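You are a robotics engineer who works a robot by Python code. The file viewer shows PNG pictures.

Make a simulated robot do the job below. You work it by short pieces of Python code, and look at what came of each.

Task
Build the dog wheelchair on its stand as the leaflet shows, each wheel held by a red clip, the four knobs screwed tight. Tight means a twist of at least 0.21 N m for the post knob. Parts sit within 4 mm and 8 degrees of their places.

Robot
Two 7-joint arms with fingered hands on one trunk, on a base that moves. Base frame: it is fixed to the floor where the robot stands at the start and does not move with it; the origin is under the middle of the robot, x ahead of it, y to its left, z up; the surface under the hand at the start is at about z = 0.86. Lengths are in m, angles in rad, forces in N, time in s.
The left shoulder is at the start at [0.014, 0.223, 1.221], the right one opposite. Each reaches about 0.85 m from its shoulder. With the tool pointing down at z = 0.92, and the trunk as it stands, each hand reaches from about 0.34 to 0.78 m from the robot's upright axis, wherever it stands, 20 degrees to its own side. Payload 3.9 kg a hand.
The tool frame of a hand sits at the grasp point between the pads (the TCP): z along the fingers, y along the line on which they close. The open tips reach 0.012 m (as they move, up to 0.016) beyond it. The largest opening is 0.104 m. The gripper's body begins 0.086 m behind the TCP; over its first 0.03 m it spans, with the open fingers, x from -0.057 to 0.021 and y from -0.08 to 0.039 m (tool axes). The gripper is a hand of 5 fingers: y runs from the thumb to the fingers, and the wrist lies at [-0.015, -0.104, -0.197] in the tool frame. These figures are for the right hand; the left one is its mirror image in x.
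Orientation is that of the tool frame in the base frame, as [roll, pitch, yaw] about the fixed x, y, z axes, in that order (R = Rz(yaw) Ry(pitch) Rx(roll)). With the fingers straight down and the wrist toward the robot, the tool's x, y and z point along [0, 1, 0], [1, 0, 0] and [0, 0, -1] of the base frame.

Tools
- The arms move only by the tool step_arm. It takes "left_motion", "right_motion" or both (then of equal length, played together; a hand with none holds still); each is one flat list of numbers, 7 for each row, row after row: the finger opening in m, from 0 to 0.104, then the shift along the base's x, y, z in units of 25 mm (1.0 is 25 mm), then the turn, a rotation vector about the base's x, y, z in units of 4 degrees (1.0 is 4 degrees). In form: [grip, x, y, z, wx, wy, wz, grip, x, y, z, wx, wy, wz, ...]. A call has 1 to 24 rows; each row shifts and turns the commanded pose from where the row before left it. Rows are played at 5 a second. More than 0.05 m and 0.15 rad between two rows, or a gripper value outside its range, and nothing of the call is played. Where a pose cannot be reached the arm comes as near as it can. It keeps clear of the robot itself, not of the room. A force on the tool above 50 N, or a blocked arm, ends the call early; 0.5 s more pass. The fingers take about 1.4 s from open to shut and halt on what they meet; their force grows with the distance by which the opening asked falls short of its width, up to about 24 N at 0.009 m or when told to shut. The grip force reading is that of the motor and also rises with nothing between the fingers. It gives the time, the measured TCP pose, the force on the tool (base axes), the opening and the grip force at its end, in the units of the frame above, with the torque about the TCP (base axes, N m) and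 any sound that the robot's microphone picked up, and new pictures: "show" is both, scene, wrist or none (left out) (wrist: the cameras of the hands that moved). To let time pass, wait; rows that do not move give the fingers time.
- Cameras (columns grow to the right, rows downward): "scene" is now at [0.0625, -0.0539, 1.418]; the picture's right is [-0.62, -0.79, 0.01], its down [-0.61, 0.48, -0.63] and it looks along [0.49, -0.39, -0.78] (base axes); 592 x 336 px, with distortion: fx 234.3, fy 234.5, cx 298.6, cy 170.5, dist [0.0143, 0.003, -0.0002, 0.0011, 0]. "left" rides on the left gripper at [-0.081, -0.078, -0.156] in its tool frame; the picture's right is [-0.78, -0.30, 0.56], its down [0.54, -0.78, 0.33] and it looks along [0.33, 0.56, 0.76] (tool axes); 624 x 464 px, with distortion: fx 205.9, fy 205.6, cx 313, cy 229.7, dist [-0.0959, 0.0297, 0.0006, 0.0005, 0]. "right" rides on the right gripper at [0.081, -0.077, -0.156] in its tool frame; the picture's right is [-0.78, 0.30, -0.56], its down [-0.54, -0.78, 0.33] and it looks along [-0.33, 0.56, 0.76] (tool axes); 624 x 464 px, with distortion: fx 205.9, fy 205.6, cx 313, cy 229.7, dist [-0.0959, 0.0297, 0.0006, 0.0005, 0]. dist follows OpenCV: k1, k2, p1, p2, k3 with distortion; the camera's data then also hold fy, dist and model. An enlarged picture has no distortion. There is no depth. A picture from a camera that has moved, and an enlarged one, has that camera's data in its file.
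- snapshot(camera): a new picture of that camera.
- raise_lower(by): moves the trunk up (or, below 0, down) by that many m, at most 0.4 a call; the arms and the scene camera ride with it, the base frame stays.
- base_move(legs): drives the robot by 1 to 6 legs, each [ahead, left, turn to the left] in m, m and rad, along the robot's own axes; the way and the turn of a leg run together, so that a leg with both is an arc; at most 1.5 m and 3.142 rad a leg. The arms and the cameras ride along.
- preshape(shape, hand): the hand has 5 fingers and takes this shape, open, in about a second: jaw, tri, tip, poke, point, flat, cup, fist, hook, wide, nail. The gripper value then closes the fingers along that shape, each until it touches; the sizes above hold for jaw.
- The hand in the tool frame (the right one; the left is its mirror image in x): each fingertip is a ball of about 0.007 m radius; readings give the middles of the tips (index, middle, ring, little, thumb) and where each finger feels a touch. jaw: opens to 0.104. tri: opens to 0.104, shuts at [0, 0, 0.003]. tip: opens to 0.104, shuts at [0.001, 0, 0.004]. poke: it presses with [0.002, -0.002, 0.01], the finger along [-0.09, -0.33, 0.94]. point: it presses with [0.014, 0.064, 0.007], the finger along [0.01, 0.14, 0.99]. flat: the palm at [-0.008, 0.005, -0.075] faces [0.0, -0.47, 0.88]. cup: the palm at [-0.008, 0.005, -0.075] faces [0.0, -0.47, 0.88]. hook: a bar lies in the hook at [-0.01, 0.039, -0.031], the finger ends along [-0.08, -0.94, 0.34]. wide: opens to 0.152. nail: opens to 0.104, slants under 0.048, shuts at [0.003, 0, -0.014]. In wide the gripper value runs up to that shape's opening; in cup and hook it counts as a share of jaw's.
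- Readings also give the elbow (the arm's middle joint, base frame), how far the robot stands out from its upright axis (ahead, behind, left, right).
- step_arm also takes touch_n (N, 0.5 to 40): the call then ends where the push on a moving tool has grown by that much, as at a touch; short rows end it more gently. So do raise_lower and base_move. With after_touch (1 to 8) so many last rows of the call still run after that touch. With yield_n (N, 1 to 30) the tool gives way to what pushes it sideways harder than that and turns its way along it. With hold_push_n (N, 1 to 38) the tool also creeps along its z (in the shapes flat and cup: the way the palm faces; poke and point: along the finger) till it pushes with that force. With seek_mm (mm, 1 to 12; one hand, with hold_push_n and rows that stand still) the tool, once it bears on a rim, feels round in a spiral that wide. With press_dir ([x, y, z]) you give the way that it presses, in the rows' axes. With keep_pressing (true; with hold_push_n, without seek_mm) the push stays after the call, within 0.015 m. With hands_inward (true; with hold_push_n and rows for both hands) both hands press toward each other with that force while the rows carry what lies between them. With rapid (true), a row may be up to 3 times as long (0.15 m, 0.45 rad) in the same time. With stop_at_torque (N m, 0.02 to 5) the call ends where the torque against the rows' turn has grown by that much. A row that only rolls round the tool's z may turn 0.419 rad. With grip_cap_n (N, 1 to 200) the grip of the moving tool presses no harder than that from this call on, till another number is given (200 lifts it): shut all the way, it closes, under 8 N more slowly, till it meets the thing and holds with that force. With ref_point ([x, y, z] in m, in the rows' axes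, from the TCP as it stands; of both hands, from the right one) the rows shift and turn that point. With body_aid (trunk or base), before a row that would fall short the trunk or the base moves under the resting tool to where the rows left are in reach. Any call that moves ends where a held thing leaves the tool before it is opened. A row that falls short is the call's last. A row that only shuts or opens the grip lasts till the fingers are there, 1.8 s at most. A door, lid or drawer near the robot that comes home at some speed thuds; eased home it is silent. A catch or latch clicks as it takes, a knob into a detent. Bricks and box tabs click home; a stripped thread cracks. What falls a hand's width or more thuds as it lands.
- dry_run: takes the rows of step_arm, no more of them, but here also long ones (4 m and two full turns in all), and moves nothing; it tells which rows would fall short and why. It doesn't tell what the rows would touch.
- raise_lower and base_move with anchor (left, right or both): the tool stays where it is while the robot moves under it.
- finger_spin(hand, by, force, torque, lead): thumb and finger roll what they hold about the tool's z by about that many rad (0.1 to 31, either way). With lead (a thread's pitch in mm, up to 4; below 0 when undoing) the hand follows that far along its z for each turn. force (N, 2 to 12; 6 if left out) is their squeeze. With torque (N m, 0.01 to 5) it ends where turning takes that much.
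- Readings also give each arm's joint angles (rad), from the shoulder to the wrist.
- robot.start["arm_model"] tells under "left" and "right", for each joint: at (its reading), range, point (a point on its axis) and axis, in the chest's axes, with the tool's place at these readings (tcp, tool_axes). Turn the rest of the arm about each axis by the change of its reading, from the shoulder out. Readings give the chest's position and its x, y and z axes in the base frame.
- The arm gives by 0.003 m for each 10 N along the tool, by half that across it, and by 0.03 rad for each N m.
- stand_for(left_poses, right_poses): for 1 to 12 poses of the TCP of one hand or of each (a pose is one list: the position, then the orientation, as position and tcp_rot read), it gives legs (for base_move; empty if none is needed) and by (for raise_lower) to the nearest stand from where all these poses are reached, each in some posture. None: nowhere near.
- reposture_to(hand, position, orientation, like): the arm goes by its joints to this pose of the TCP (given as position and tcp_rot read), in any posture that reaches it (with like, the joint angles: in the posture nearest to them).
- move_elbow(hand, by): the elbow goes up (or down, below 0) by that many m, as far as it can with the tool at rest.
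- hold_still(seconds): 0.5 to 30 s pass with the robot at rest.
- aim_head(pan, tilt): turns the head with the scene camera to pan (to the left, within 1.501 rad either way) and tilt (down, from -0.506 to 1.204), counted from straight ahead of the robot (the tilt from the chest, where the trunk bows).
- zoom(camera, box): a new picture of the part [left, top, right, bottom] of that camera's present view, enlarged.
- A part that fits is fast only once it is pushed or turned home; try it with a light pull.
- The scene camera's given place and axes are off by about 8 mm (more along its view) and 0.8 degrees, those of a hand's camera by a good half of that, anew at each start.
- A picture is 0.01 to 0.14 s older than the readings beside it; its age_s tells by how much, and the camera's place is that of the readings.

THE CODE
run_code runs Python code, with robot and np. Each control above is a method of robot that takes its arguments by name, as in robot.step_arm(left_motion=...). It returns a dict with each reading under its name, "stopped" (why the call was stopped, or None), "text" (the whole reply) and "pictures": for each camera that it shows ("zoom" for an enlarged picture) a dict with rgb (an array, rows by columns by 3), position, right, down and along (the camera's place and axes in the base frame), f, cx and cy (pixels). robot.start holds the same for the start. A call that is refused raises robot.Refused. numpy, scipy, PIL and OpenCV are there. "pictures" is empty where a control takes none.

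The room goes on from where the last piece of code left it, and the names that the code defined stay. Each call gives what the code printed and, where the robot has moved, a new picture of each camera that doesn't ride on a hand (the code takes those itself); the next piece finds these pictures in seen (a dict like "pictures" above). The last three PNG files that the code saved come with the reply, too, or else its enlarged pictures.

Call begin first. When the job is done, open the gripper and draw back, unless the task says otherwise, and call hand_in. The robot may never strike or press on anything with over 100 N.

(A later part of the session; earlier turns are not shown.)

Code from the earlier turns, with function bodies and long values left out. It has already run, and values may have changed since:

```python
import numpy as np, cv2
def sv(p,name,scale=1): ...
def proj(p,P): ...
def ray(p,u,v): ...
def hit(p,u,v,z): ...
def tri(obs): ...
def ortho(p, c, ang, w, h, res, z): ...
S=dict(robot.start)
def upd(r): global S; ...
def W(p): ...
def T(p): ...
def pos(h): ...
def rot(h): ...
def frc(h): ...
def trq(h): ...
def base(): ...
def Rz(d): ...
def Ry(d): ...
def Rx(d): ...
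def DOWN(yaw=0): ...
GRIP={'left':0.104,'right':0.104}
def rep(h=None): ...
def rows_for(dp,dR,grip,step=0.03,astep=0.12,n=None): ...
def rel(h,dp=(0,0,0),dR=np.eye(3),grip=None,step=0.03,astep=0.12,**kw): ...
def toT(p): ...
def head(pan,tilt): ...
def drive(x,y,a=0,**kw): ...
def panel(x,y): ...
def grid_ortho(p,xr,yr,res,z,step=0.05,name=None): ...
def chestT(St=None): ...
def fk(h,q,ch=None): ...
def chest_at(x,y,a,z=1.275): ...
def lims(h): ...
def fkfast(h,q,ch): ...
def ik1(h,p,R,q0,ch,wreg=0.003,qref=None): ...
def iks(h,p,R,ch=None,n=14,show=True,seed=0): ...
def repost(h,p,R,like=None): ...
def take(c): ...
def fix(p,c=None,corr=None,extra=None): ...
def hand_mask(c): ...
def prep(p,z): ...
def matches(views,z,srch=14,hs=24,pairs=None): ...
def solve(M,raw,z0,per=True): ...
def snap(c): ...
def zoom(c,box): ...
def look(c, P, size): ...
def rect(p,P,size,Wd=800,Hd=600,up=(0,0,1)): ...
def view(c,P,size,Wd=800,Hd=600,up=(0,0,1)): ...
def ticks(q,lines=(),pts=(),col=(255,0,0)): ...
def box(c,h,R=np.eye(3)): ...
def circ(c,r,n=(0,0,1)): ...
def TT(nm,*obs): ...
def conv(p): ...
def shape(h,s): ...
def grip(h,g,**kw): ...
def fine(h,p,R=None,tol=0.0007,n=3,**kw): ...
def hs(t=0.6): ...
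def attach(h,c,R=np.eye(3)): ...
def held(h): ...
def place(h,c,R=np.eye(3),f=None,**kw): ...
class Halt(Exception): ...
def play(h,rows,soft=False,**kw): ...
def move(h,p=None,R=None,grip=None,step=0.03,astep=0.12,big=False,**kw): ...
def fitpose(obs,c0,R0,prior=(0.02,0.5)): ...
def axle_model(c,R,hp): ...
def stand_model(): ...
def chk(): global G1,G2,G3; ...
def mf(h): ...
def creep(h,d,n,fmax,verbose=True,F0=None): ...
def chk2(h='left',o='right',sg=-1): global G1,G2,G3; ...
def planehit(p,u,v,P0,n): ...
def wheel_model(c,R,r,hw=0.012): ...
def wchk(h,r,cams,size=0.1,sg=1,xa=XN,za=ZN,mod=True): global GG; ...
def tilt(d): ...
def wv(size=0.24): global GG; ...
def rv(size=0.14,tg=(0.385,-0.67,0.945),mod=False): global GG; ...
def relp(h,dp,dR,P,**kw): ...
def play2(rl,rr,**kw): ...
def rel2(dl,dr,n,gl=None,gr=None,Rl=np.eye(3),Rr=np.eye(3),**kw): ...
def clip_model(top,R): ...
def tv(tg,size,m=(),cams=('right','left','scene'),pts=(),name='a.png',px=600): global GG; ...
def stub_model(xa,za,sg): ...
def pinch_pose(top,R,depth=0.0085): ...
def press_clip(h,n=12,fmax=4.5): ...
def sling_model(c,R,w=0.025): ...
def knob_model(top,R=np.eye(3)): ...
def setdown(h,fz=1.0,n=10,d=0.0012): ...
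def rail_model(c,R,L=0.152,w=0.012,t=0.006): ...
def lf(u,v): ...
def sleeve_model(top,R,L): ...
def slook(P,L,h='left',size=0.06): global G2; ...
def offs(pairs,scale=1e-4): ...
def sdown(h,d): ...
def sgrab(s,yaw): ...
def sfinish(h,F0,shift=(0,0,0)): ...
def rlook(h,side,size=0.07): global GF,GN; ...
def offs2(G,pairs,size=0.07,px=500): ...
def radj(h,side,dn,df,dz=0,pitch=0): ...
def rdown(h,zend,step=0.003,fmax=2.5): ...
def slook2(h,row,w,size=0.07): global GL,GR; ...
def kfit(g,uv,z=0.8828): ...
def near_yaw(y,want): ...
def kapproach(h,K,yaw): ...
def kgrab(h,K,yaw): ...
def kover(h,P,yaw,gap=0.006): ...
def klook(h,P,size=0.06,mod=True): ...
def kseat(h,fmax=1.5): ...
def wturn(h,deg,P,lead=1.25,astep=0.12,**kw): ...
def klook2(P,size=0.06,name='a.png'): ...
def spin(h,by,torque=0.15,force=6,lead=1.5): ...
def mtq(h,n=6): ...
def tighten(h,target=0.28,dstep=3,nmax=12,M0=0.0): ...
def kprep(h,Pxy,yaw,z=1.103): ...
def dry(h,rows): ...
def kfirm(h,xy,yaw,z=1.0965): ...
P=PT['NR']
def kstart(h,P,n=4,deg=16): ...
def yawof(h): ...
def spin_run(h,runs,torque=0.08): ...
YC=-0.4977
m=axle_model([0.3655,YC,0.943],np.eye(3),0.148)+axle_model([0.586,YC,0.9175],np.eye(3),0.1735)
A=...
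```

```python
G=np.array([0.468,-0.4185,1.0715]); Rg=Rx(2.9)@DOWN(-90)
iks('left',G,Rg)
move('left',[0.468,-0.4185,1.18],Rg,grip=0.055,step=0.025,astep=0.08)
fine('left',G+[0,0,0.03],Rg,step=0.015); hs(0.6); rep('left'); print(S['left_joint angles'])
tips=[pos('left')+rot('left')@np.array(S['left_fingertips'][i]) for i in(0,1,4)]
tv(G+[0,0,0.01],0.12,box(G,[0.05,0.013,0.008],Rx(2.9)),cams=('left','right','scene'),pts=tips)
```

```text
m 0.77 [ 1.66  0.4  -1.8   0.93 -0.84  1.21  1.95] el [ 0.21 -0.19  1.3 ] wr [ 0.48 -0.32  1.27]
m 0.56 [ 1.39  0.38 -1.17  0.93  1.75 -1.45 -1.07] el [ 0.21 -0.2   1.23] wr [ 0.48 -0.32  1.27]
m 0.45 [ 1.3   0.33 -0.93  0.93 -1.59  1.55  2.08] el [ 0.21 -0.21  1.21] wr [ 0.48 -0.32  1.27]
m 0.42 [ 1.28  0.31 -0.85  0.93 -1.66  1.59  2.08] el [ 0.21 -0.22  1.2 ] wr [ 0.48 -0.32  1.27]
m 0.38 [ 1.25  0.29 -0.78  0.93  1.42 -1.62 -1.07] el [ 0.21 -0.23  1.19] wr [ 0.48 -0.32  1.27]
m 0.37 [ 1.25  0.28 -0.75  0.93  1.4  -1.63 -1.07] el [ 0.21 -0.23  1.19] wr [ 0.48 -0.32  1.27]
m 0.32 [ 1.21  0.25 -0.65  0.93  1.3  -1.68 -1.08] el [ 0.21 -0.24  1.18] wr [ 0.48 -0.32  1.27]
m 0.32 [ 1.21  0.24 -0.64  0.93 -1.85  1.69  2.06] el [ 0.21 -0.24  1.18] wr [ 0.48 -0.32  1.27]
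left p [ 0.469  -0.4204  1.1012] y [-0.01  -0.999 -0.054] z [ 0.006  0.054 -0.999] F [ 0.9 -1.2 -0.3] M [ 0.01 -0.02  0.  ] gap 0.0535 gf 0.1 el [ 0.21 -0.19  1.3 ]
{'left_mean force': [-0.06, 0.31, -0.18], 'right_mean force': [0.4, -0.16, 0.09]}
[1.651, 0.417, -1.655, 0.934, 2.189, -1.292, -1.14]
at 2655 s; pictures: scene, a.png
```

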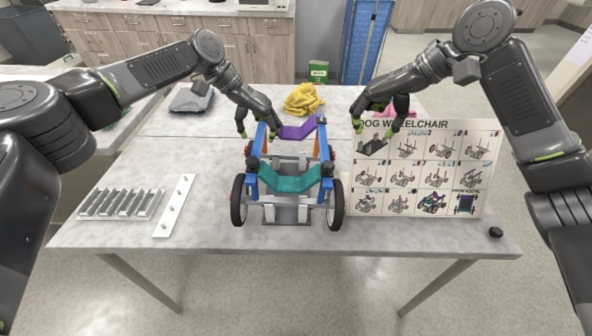

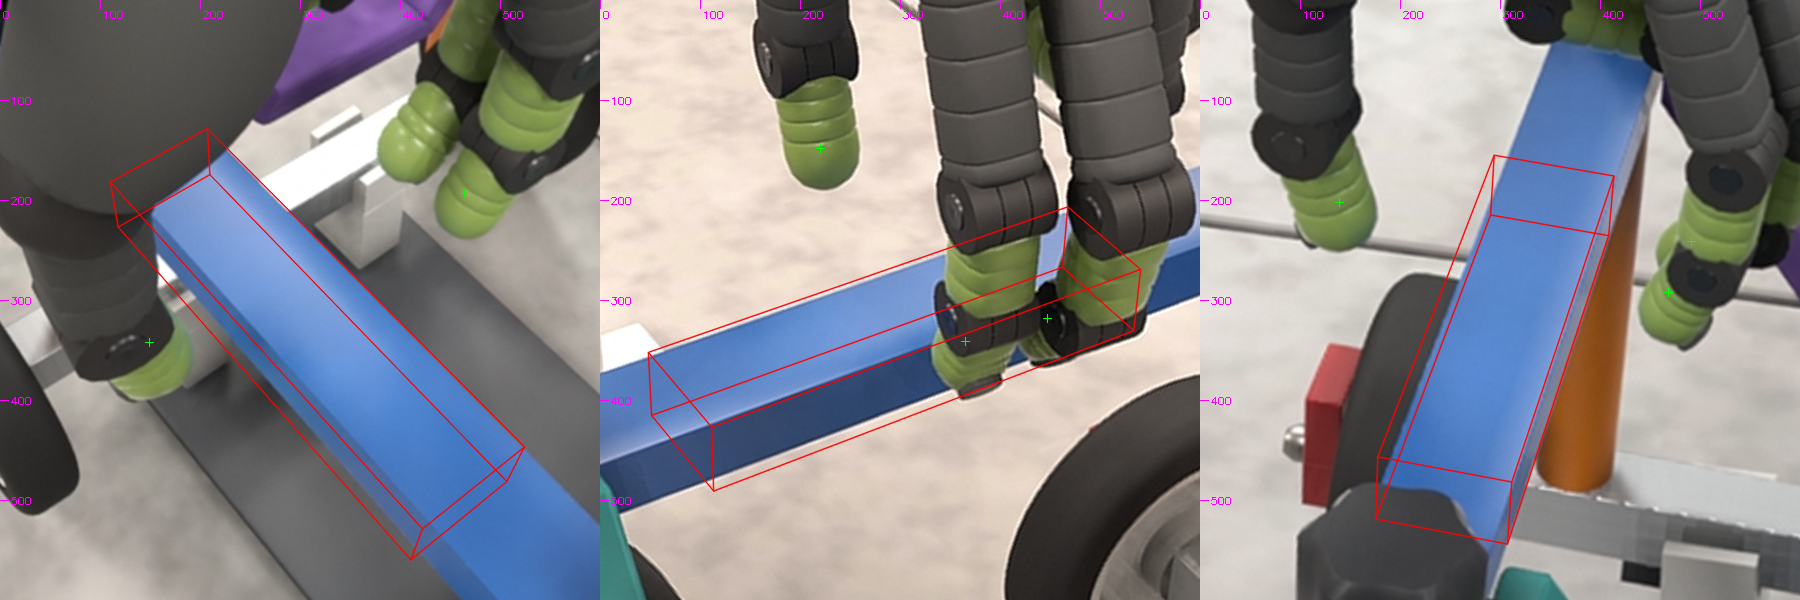

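```python
fine('left',np.array([0.468,-0.4195,1.0745]),Rg,step=0.01)
grip('left',0.012,grip_cap_n=8); hs(0.8); rep('left')
grip('left',0.008,grip_cap_n=12); hs(0.6); rep('left')
def lugs(name='b.png'):
    A=[view('scene',np.array(p),0.07,450,450) for p in([0.3655,YC+0.062,0.935],[0.3655,YC-0.062,0.935],[0.586,YC+0.062,0.91],[0.586,YC-0.062,0.91])]
    sv(np.hstack([ticks(g,[],[]) for g in A]),name)
p0=pos('left').copy()
for i in range(5):
    r=play('left',rows_for(np.array([0,0.0012,0.0003]),np.eye(3),GRIP['left'],n=1)+[[GRIP['left'],0,0,0,0,0,0]]*3)
    F=mf('left'); print(((pos('left')-p0)*1e3).round(1),F.round(1),trq('left').round(2),r.get('heard',''))
    if np.linalg.norm(F)>7: break
lugs()
```

```text
left p [ 0.4685 -0.4178  1.0816] y [ 0.005 -0.999 -0.045] z [ 0.006  0.045 -0.999] F [ 2.1  2.7 14.7] M [-0.02  0.    0.07] gap 0.0156 gf 7.8 el [ 0.21 -0.19  1.29]
{'left_mean force': [2.38, 1.45, 12.81], 'right_mean force': [0.19, -0.12, -0.07]}
left p [ 0.4721 -0.4203  1.088 ] y [ 0.01  -0.999 -0.033] z [ 0.012  0.033 -0.999] F [ 8.6  2.2 26.9] M [-0.21 -0.11  0.22] gap 0.0071 gf 5.8 el [ 0.21 -0.19  1.29]
{'left_mean force': [8.71, -1.65, 20.37], 'right_mean force': [0.27, 0.42, 0.47]}
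left p [ 0.4707 -0.419   1.0886] y [ 0.004 -0.999 -0.05 ] z [ 0.006  0.05  -0.999] F [0.2 0.6 6.3] M [ 0.11  0.05 -0.02] gap 0.0079 gf 0.2 el [ 0.21 -0.19  1.29]
STOPPED: stopped in row 4 (left hand): the held thing left the tool; the commanded pose is now the measured one
{'left_mean force': [1.41, 3.25, 21.68], 'right_mean force': [-0.63, 0.14, 0.18], "left joints allow a turn about the tool's z of": [0.524, -3.491], 'stopped in row 4 (left hand)': 'the held thing left the tool; the commanded pose is now the measured one'}
Traceback (most recent call last):
  File "code269", line 9, in <module>
    r=play('left',rows_for(np.array([0,0.0012,0.0003]),np.eye(3),GRIP['left'],n=1)+[[GRIP['left'],0,0,0,0,0,0]]*3)
  File "code39", line 10, in play
    if not soft and not any(k in kw for k in('touch_n','stop_at_torque','seek_mm')): rep(h); raise Halt(r['stopped'])
                                                                                             ^^^^^^^^^^^^^^^^^^^^^^^^
Halt: stopped in row 4 (left hand): the held thing left the tool; the commanded pose is now the measured one
at 2662 s; pictures: scene
```

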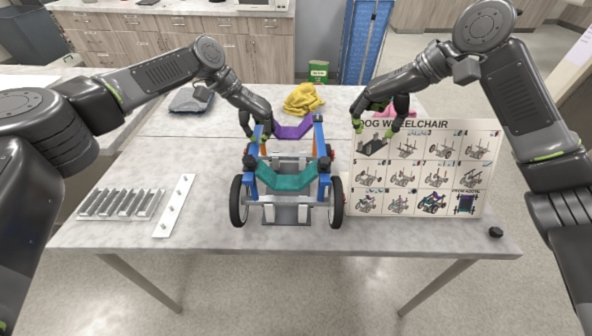

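```python
rep('left')
tv(np.array([0.47,-0.5,1.0]),0.42,m,cams=('scene','right'),px=800)
lugs()
tv(G+[0,0,0.005],0.12,cams=('left','right','scene'),name='c.png')
```

```text
left p [ 0.4707 -0.419   1.0886] y [ 0.004 -0.999 -0.05 ] z [ 0.006  0.05  -0.999] F [0.2 0.6 6.3] M [ 0.11  0.05 -0.02] gap 0.0079 gf 0.2 el [ 0.21 -0.19  1.29]
STOPPED: stopped in row 4 (left hand): the held thing left the tool; the commanded pose is now the measured one
{'left_mean force': [1.41, 3.25, 21.68], 'right_mean force': [-0.63, 0.14, 0.18], "left joints allow a turn about the tool's z of": [0.524, -3.491], 'stopped in row 4 (left hand)': 'the held thing left the tool; the commanded pose is now the measured one'}
at 2669 s; pictures: a.png, b.png, c.png
```

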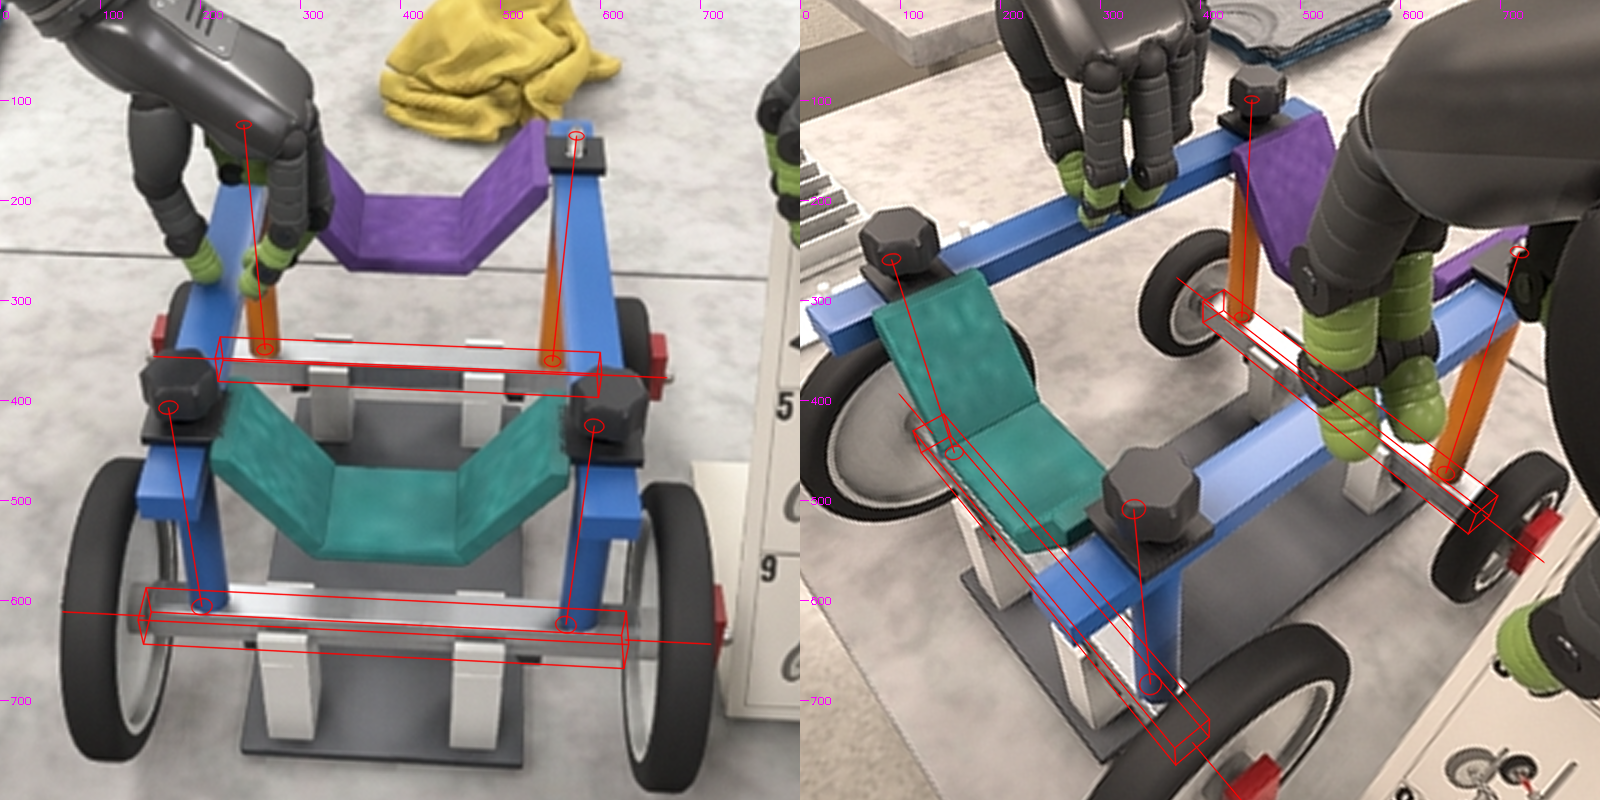

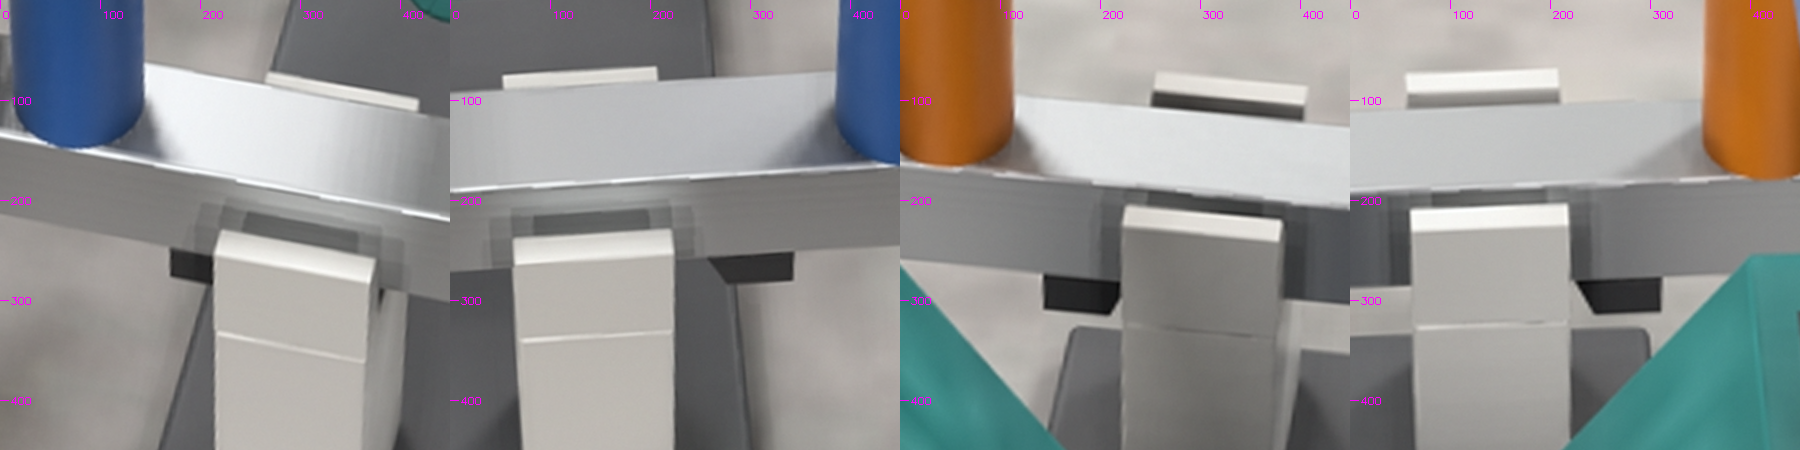

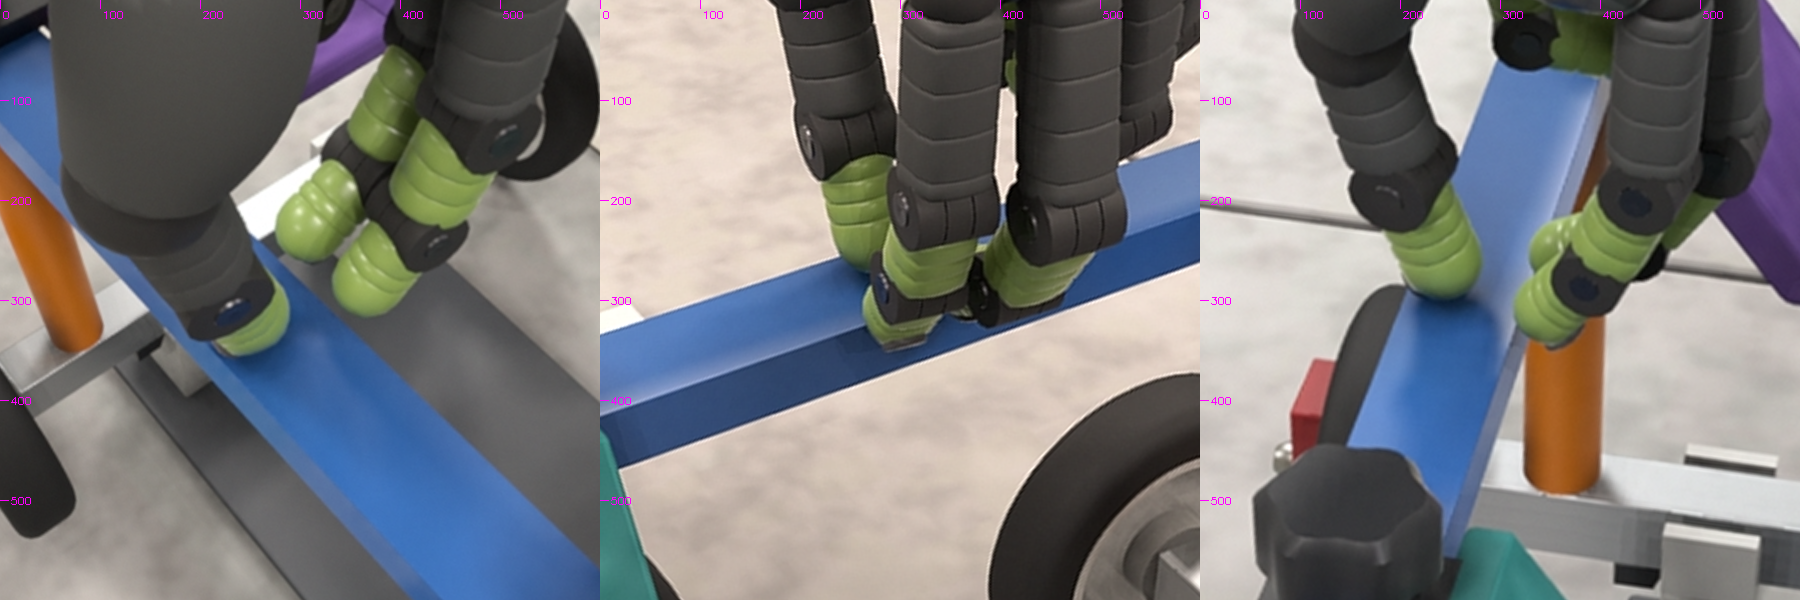

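```python
hs(0.5); print(mf('left'))
rel('left',[0,0,0.004],step=0.001); hs(0.5); print(mf('left'))
rel('left',[0,0,0.016],step=0.004); grip('left',0.055); hs(0.6); rep('left')
lugs()
tv(np.array([0.47,-0.5,1.0]),0.42,m,cams=('scene','right'),px=800)
G=np.array([0.44,-0.4115,1.068])
tv(G+[0,0,0.005],0.12,box(G,[0.05,0.013,0.008],np.eye(3)),cams=('left','right','scene'),name='c.png')
```

```text
[-0.30263414  0.89084936  6.64      ]
[ 0.47446368 -0.97436349 -0.24      ]
left p [ 0.4688 -0.4177  1.1087] y [ 0.006 -0.999 -0.047] z [ 0.007  0.047 -0.999] F [-0.3 -0.3  0.1] M [-0.    0.01  0.03] gap 0.0539 gf 0.0 el [ 0.21 -0.19  1.3 ]
{'left_mean force': [0.06, 0.17, -0.06], 'right_mean force': [-0.04, -0.09, 0.11]}
at 2678 s; pictures: scene, b.png, a.png, c.png
```

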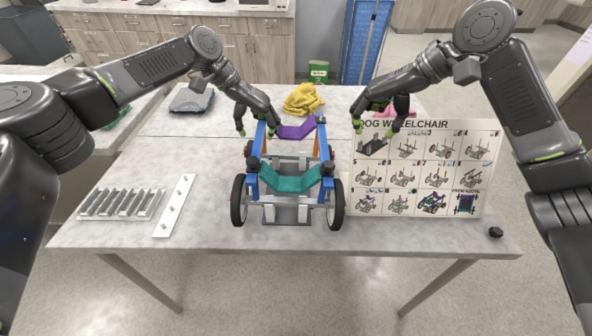

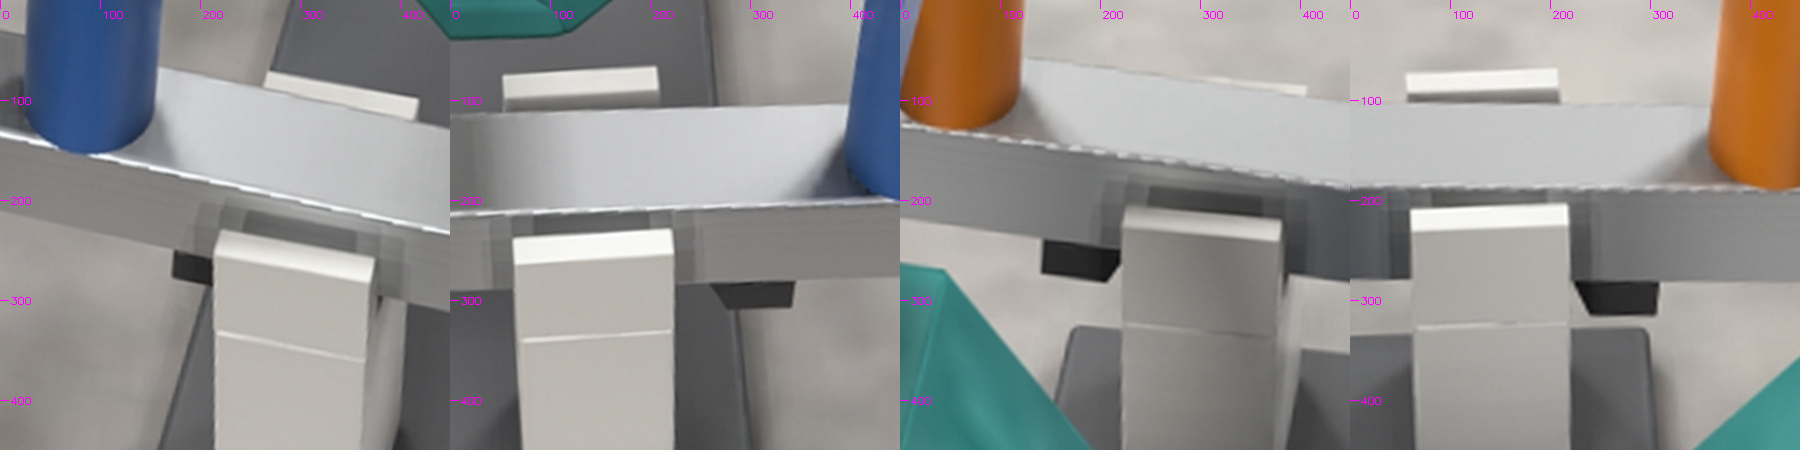

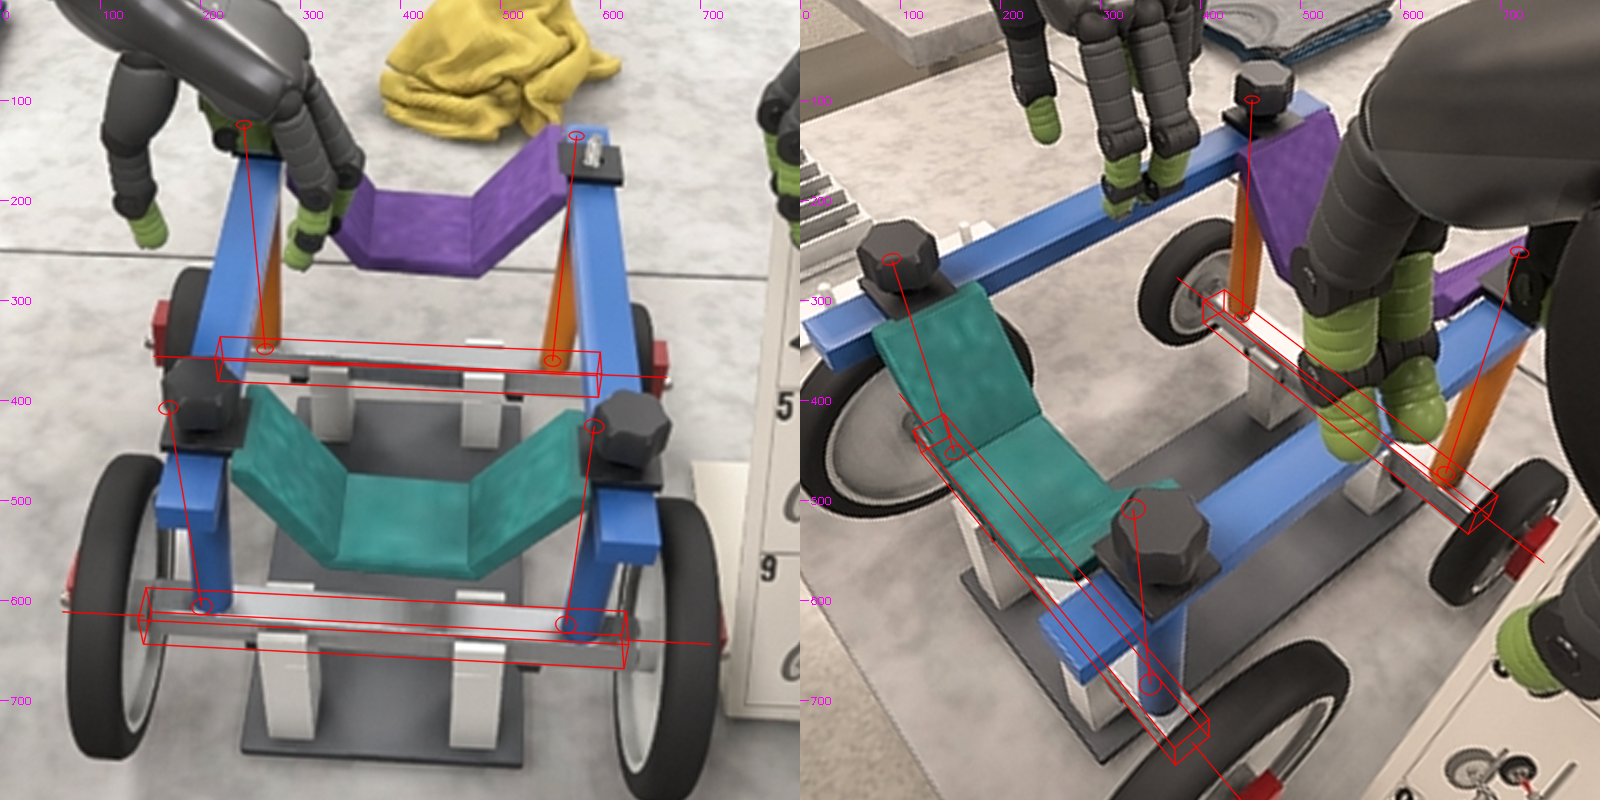

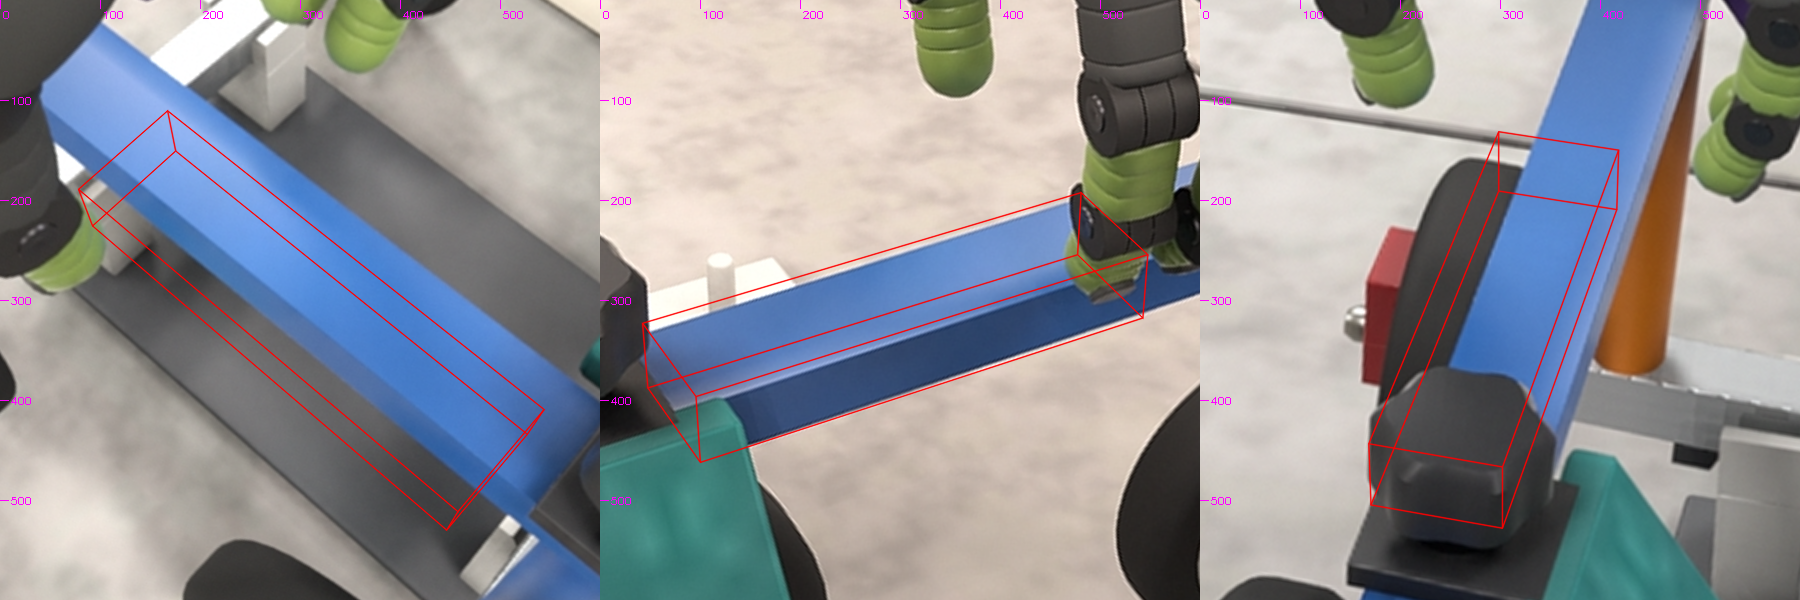

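```python
move('left',[0.435,-0.4192,1.105],Rg,step=0.015)
fine('left',np.array([0.435,-0.4192,1.0695]),Rg,step=0.01); hs(0.5); print(pos('left').round(4),mf('left').round(1))
for g in (0.040,0.034,0.030,0.026,0.022,0.018):
    grip('left',g,grip_cap_n=7); hs(0.5); F=mf('left')
    print(g,pos('left').round(4),F.round(1),S['left_finger_gap'],S['left_grasp_force'],S.get('left_touch'))
    if np.linalg.norm(F)>4: break
G=np.array([0.435,-0.419,1.07])
tv(G+[0,0,0.005],0.10,cams=('left','right','scene'),name='c.png'); lugs()
```

```text
[ 0.4358 -0.4199  1.0702] [ 0.3  0.1 -0.2]
0.04 [ 0.4358 -0.4199  1.0702] [-0.4 -0.2  0.1] 0.0401 0.1 None
0.034 [ 0.4358 -0.4199  1.0702] [-0.3 -0.3  0.2] 0.0341 0.1 None
0.03 [ 0.4358 -0.4199  1.0702] [ 0.1 -0.   0.1] 0.028 0.0 None
0.026 [ 0.4358 -0.4199  1.0702] [-0.3  0.2  0. ] 0.0245 0.1 None
0.022 [ 0.4353 -0.42    1.071 ] [0.2 0.1 5.3] 0.022 1.8 None
at 2690 s; pictures: scene, c.png, b.png
```

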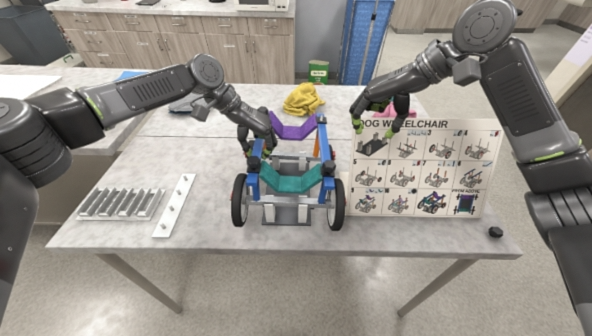

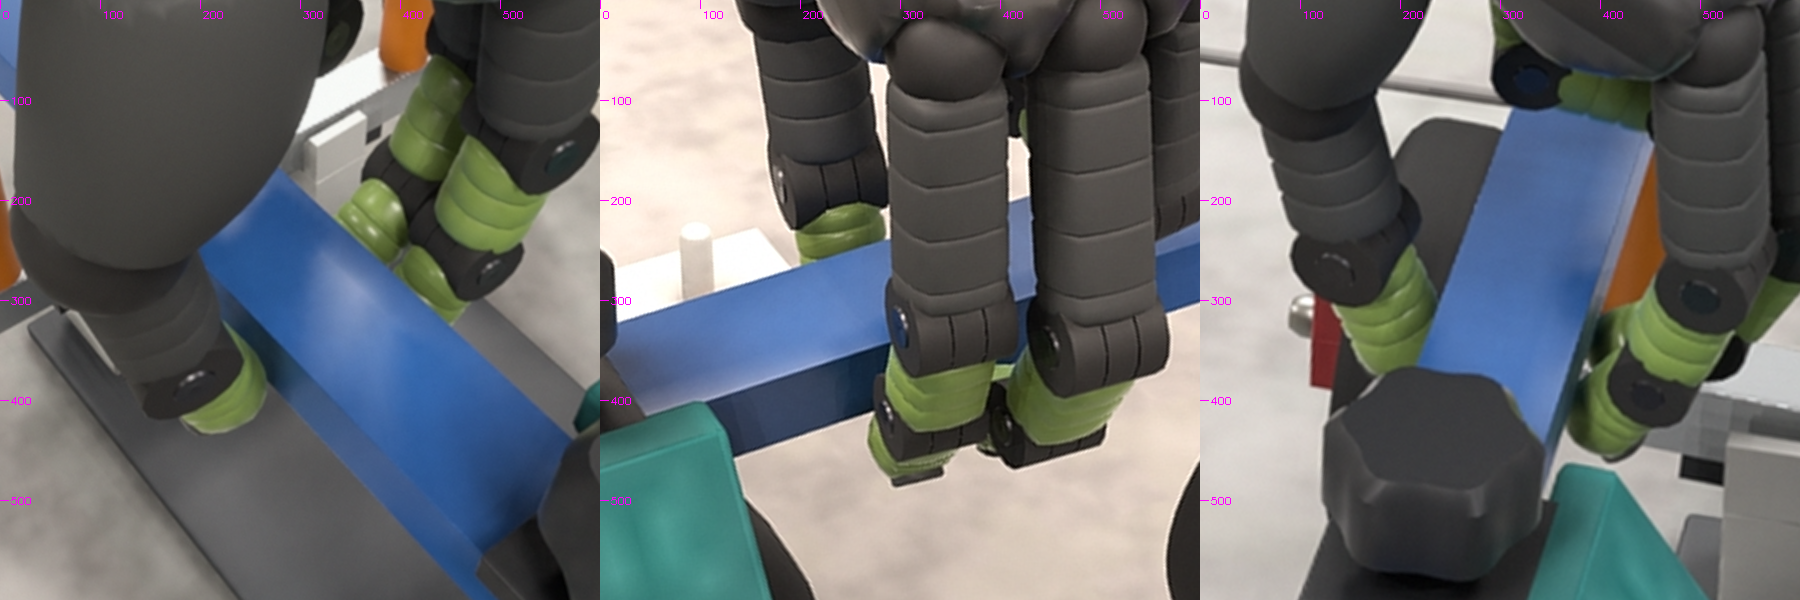

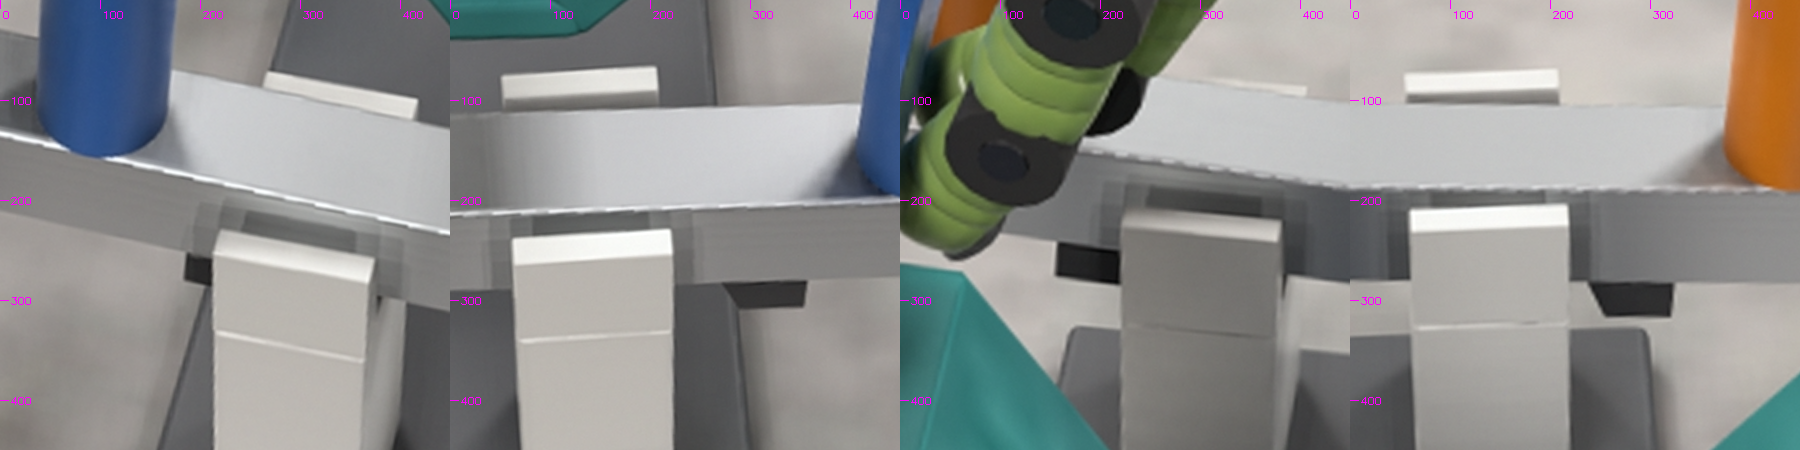

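```python
p0=pos('left').copy()
def stepf(h,dy,Fz=-0.5):
    F=mf(h); dz=np.clip((F[2]-Fz)*0.00025,-0.0015,0.0015)
    r=play(h,rows_for(np.array([np.clip(F[0]*0.0001,-0.0004,0.0004),dy,dz]),np.eye(3),GRIP[h],n=1)+[[GRIP[h],0,0,0,0,0,0]]*3,soft=True)
    if r['stopped']: print(r['stopped']); hs(0.5)
    F=mf(h); print(((pos(h)-p0)*1e3).round(1),F.round(1),trq(h).round(2),S[h+'_finger_gap'],S[h+'_grasp_force'],r.get('heard','')); return F
stepf('left',0)
for i in range(5):
    F=stepf('left',0.0012)
    if np.linalg.norm(F)>7: break
lugs(); tv(G+[0,0,0.005],0.10,cams=('left','right','scene'),name='c.png')
```

```text
[-0.1 -0.1  0.5] [ 0.3 -1.  -0.8] [-0.04 -0.01  0.  ] 0.0201 0.4 
[-2.3  2.1 -1. ] [ 0.6 -1.6  0.9] [-0.01 -0.04  0.01] 0.0212 0.6 
[-0.8  1.6 -0.3] [ 0.6 -1.1 -0.8] [-0.01 -0.04  0.02] 0.0212 0.2 
[-0.4  3.3  0.9] [ 0.7 -1.7  1.4] [-0.03 -0.01  0.03] 0.021 0.7 
stopped in row 4 (left hand): the held thing left the tool; the commanded pose is now the measured one
[-0.7  7.7  1.6] [-0.3  2.5  2. ] [ 0.04 -0.01 -0.02] 0.0241 0.0 
[-0.2  7.5  3.9] [-0.4  2.3  2.1] [ 0.08  0.02 -0.01] 0.024 0.1
at 2697 s; pictures: scene, b.png, c.png
```

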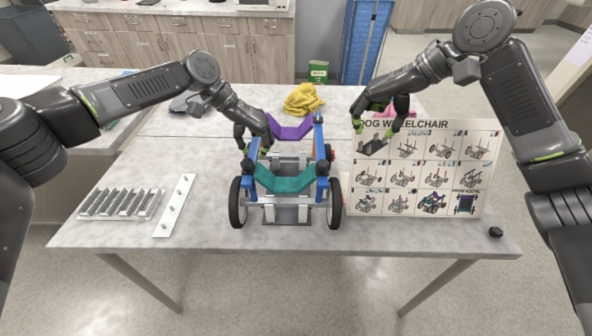

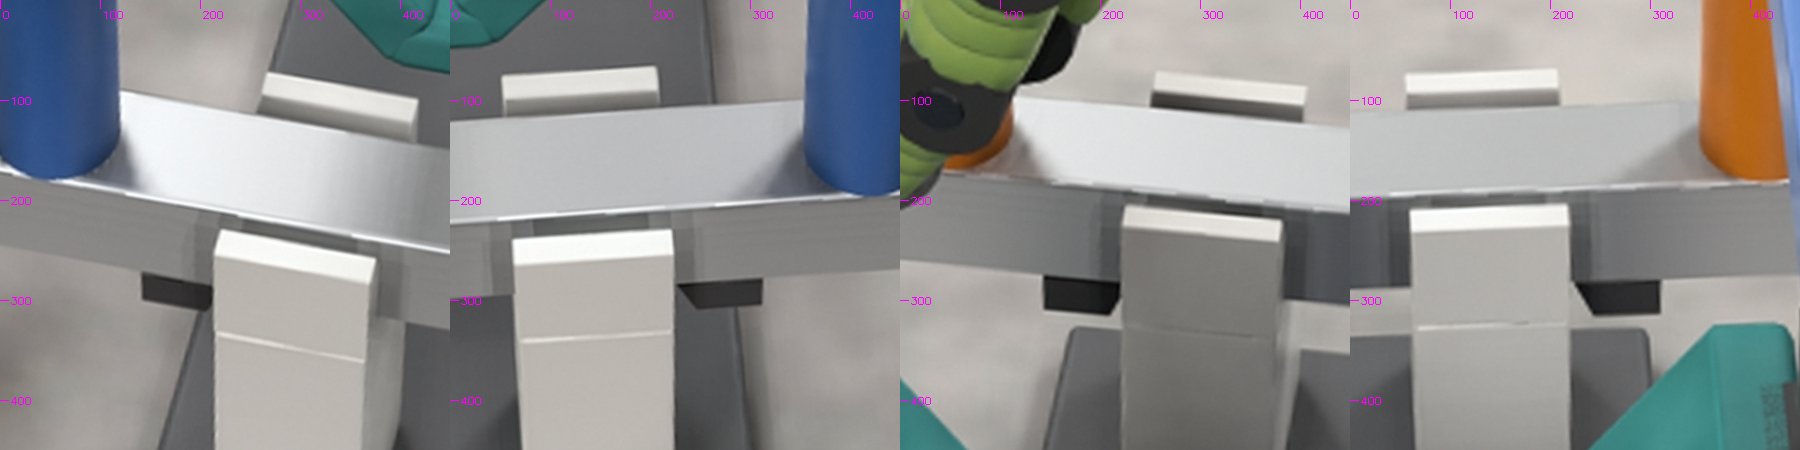

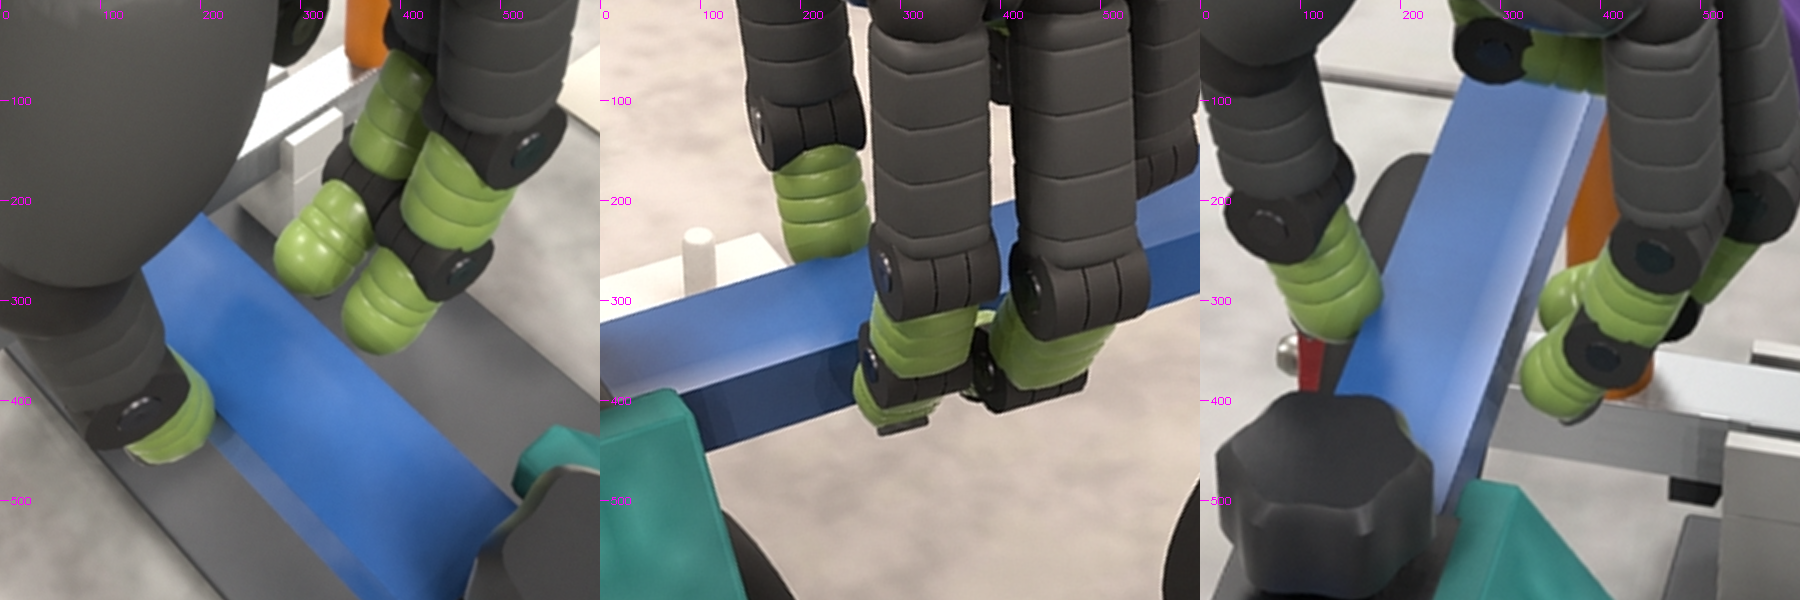

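```python
rel('left',[0,0.003,0.001],grip=0.05,step=0.001); grip('left',0.05); hs(0.5); print(mf('left'))
rel('left',[0,0,0.06],step=0.015)
move('left',[0.40,-0.34,1.19],DOWN(-72),step=0.025,astep=0.08); hs(0.6)
lugs()
tv(np.array([0.47,-0.5,1.0]),0.42,m,cams=('scene','right'),px=800)
tv(P+[0,0,0.011],0.07,cams=('left','right','scene'),pts=[P+[0,0,0.011]],name='c.png')
```

```text
[0.28919062 0.30523562 0.21      ]
at 2703 s; pictures: scene, b.png, a.png, c.png
```

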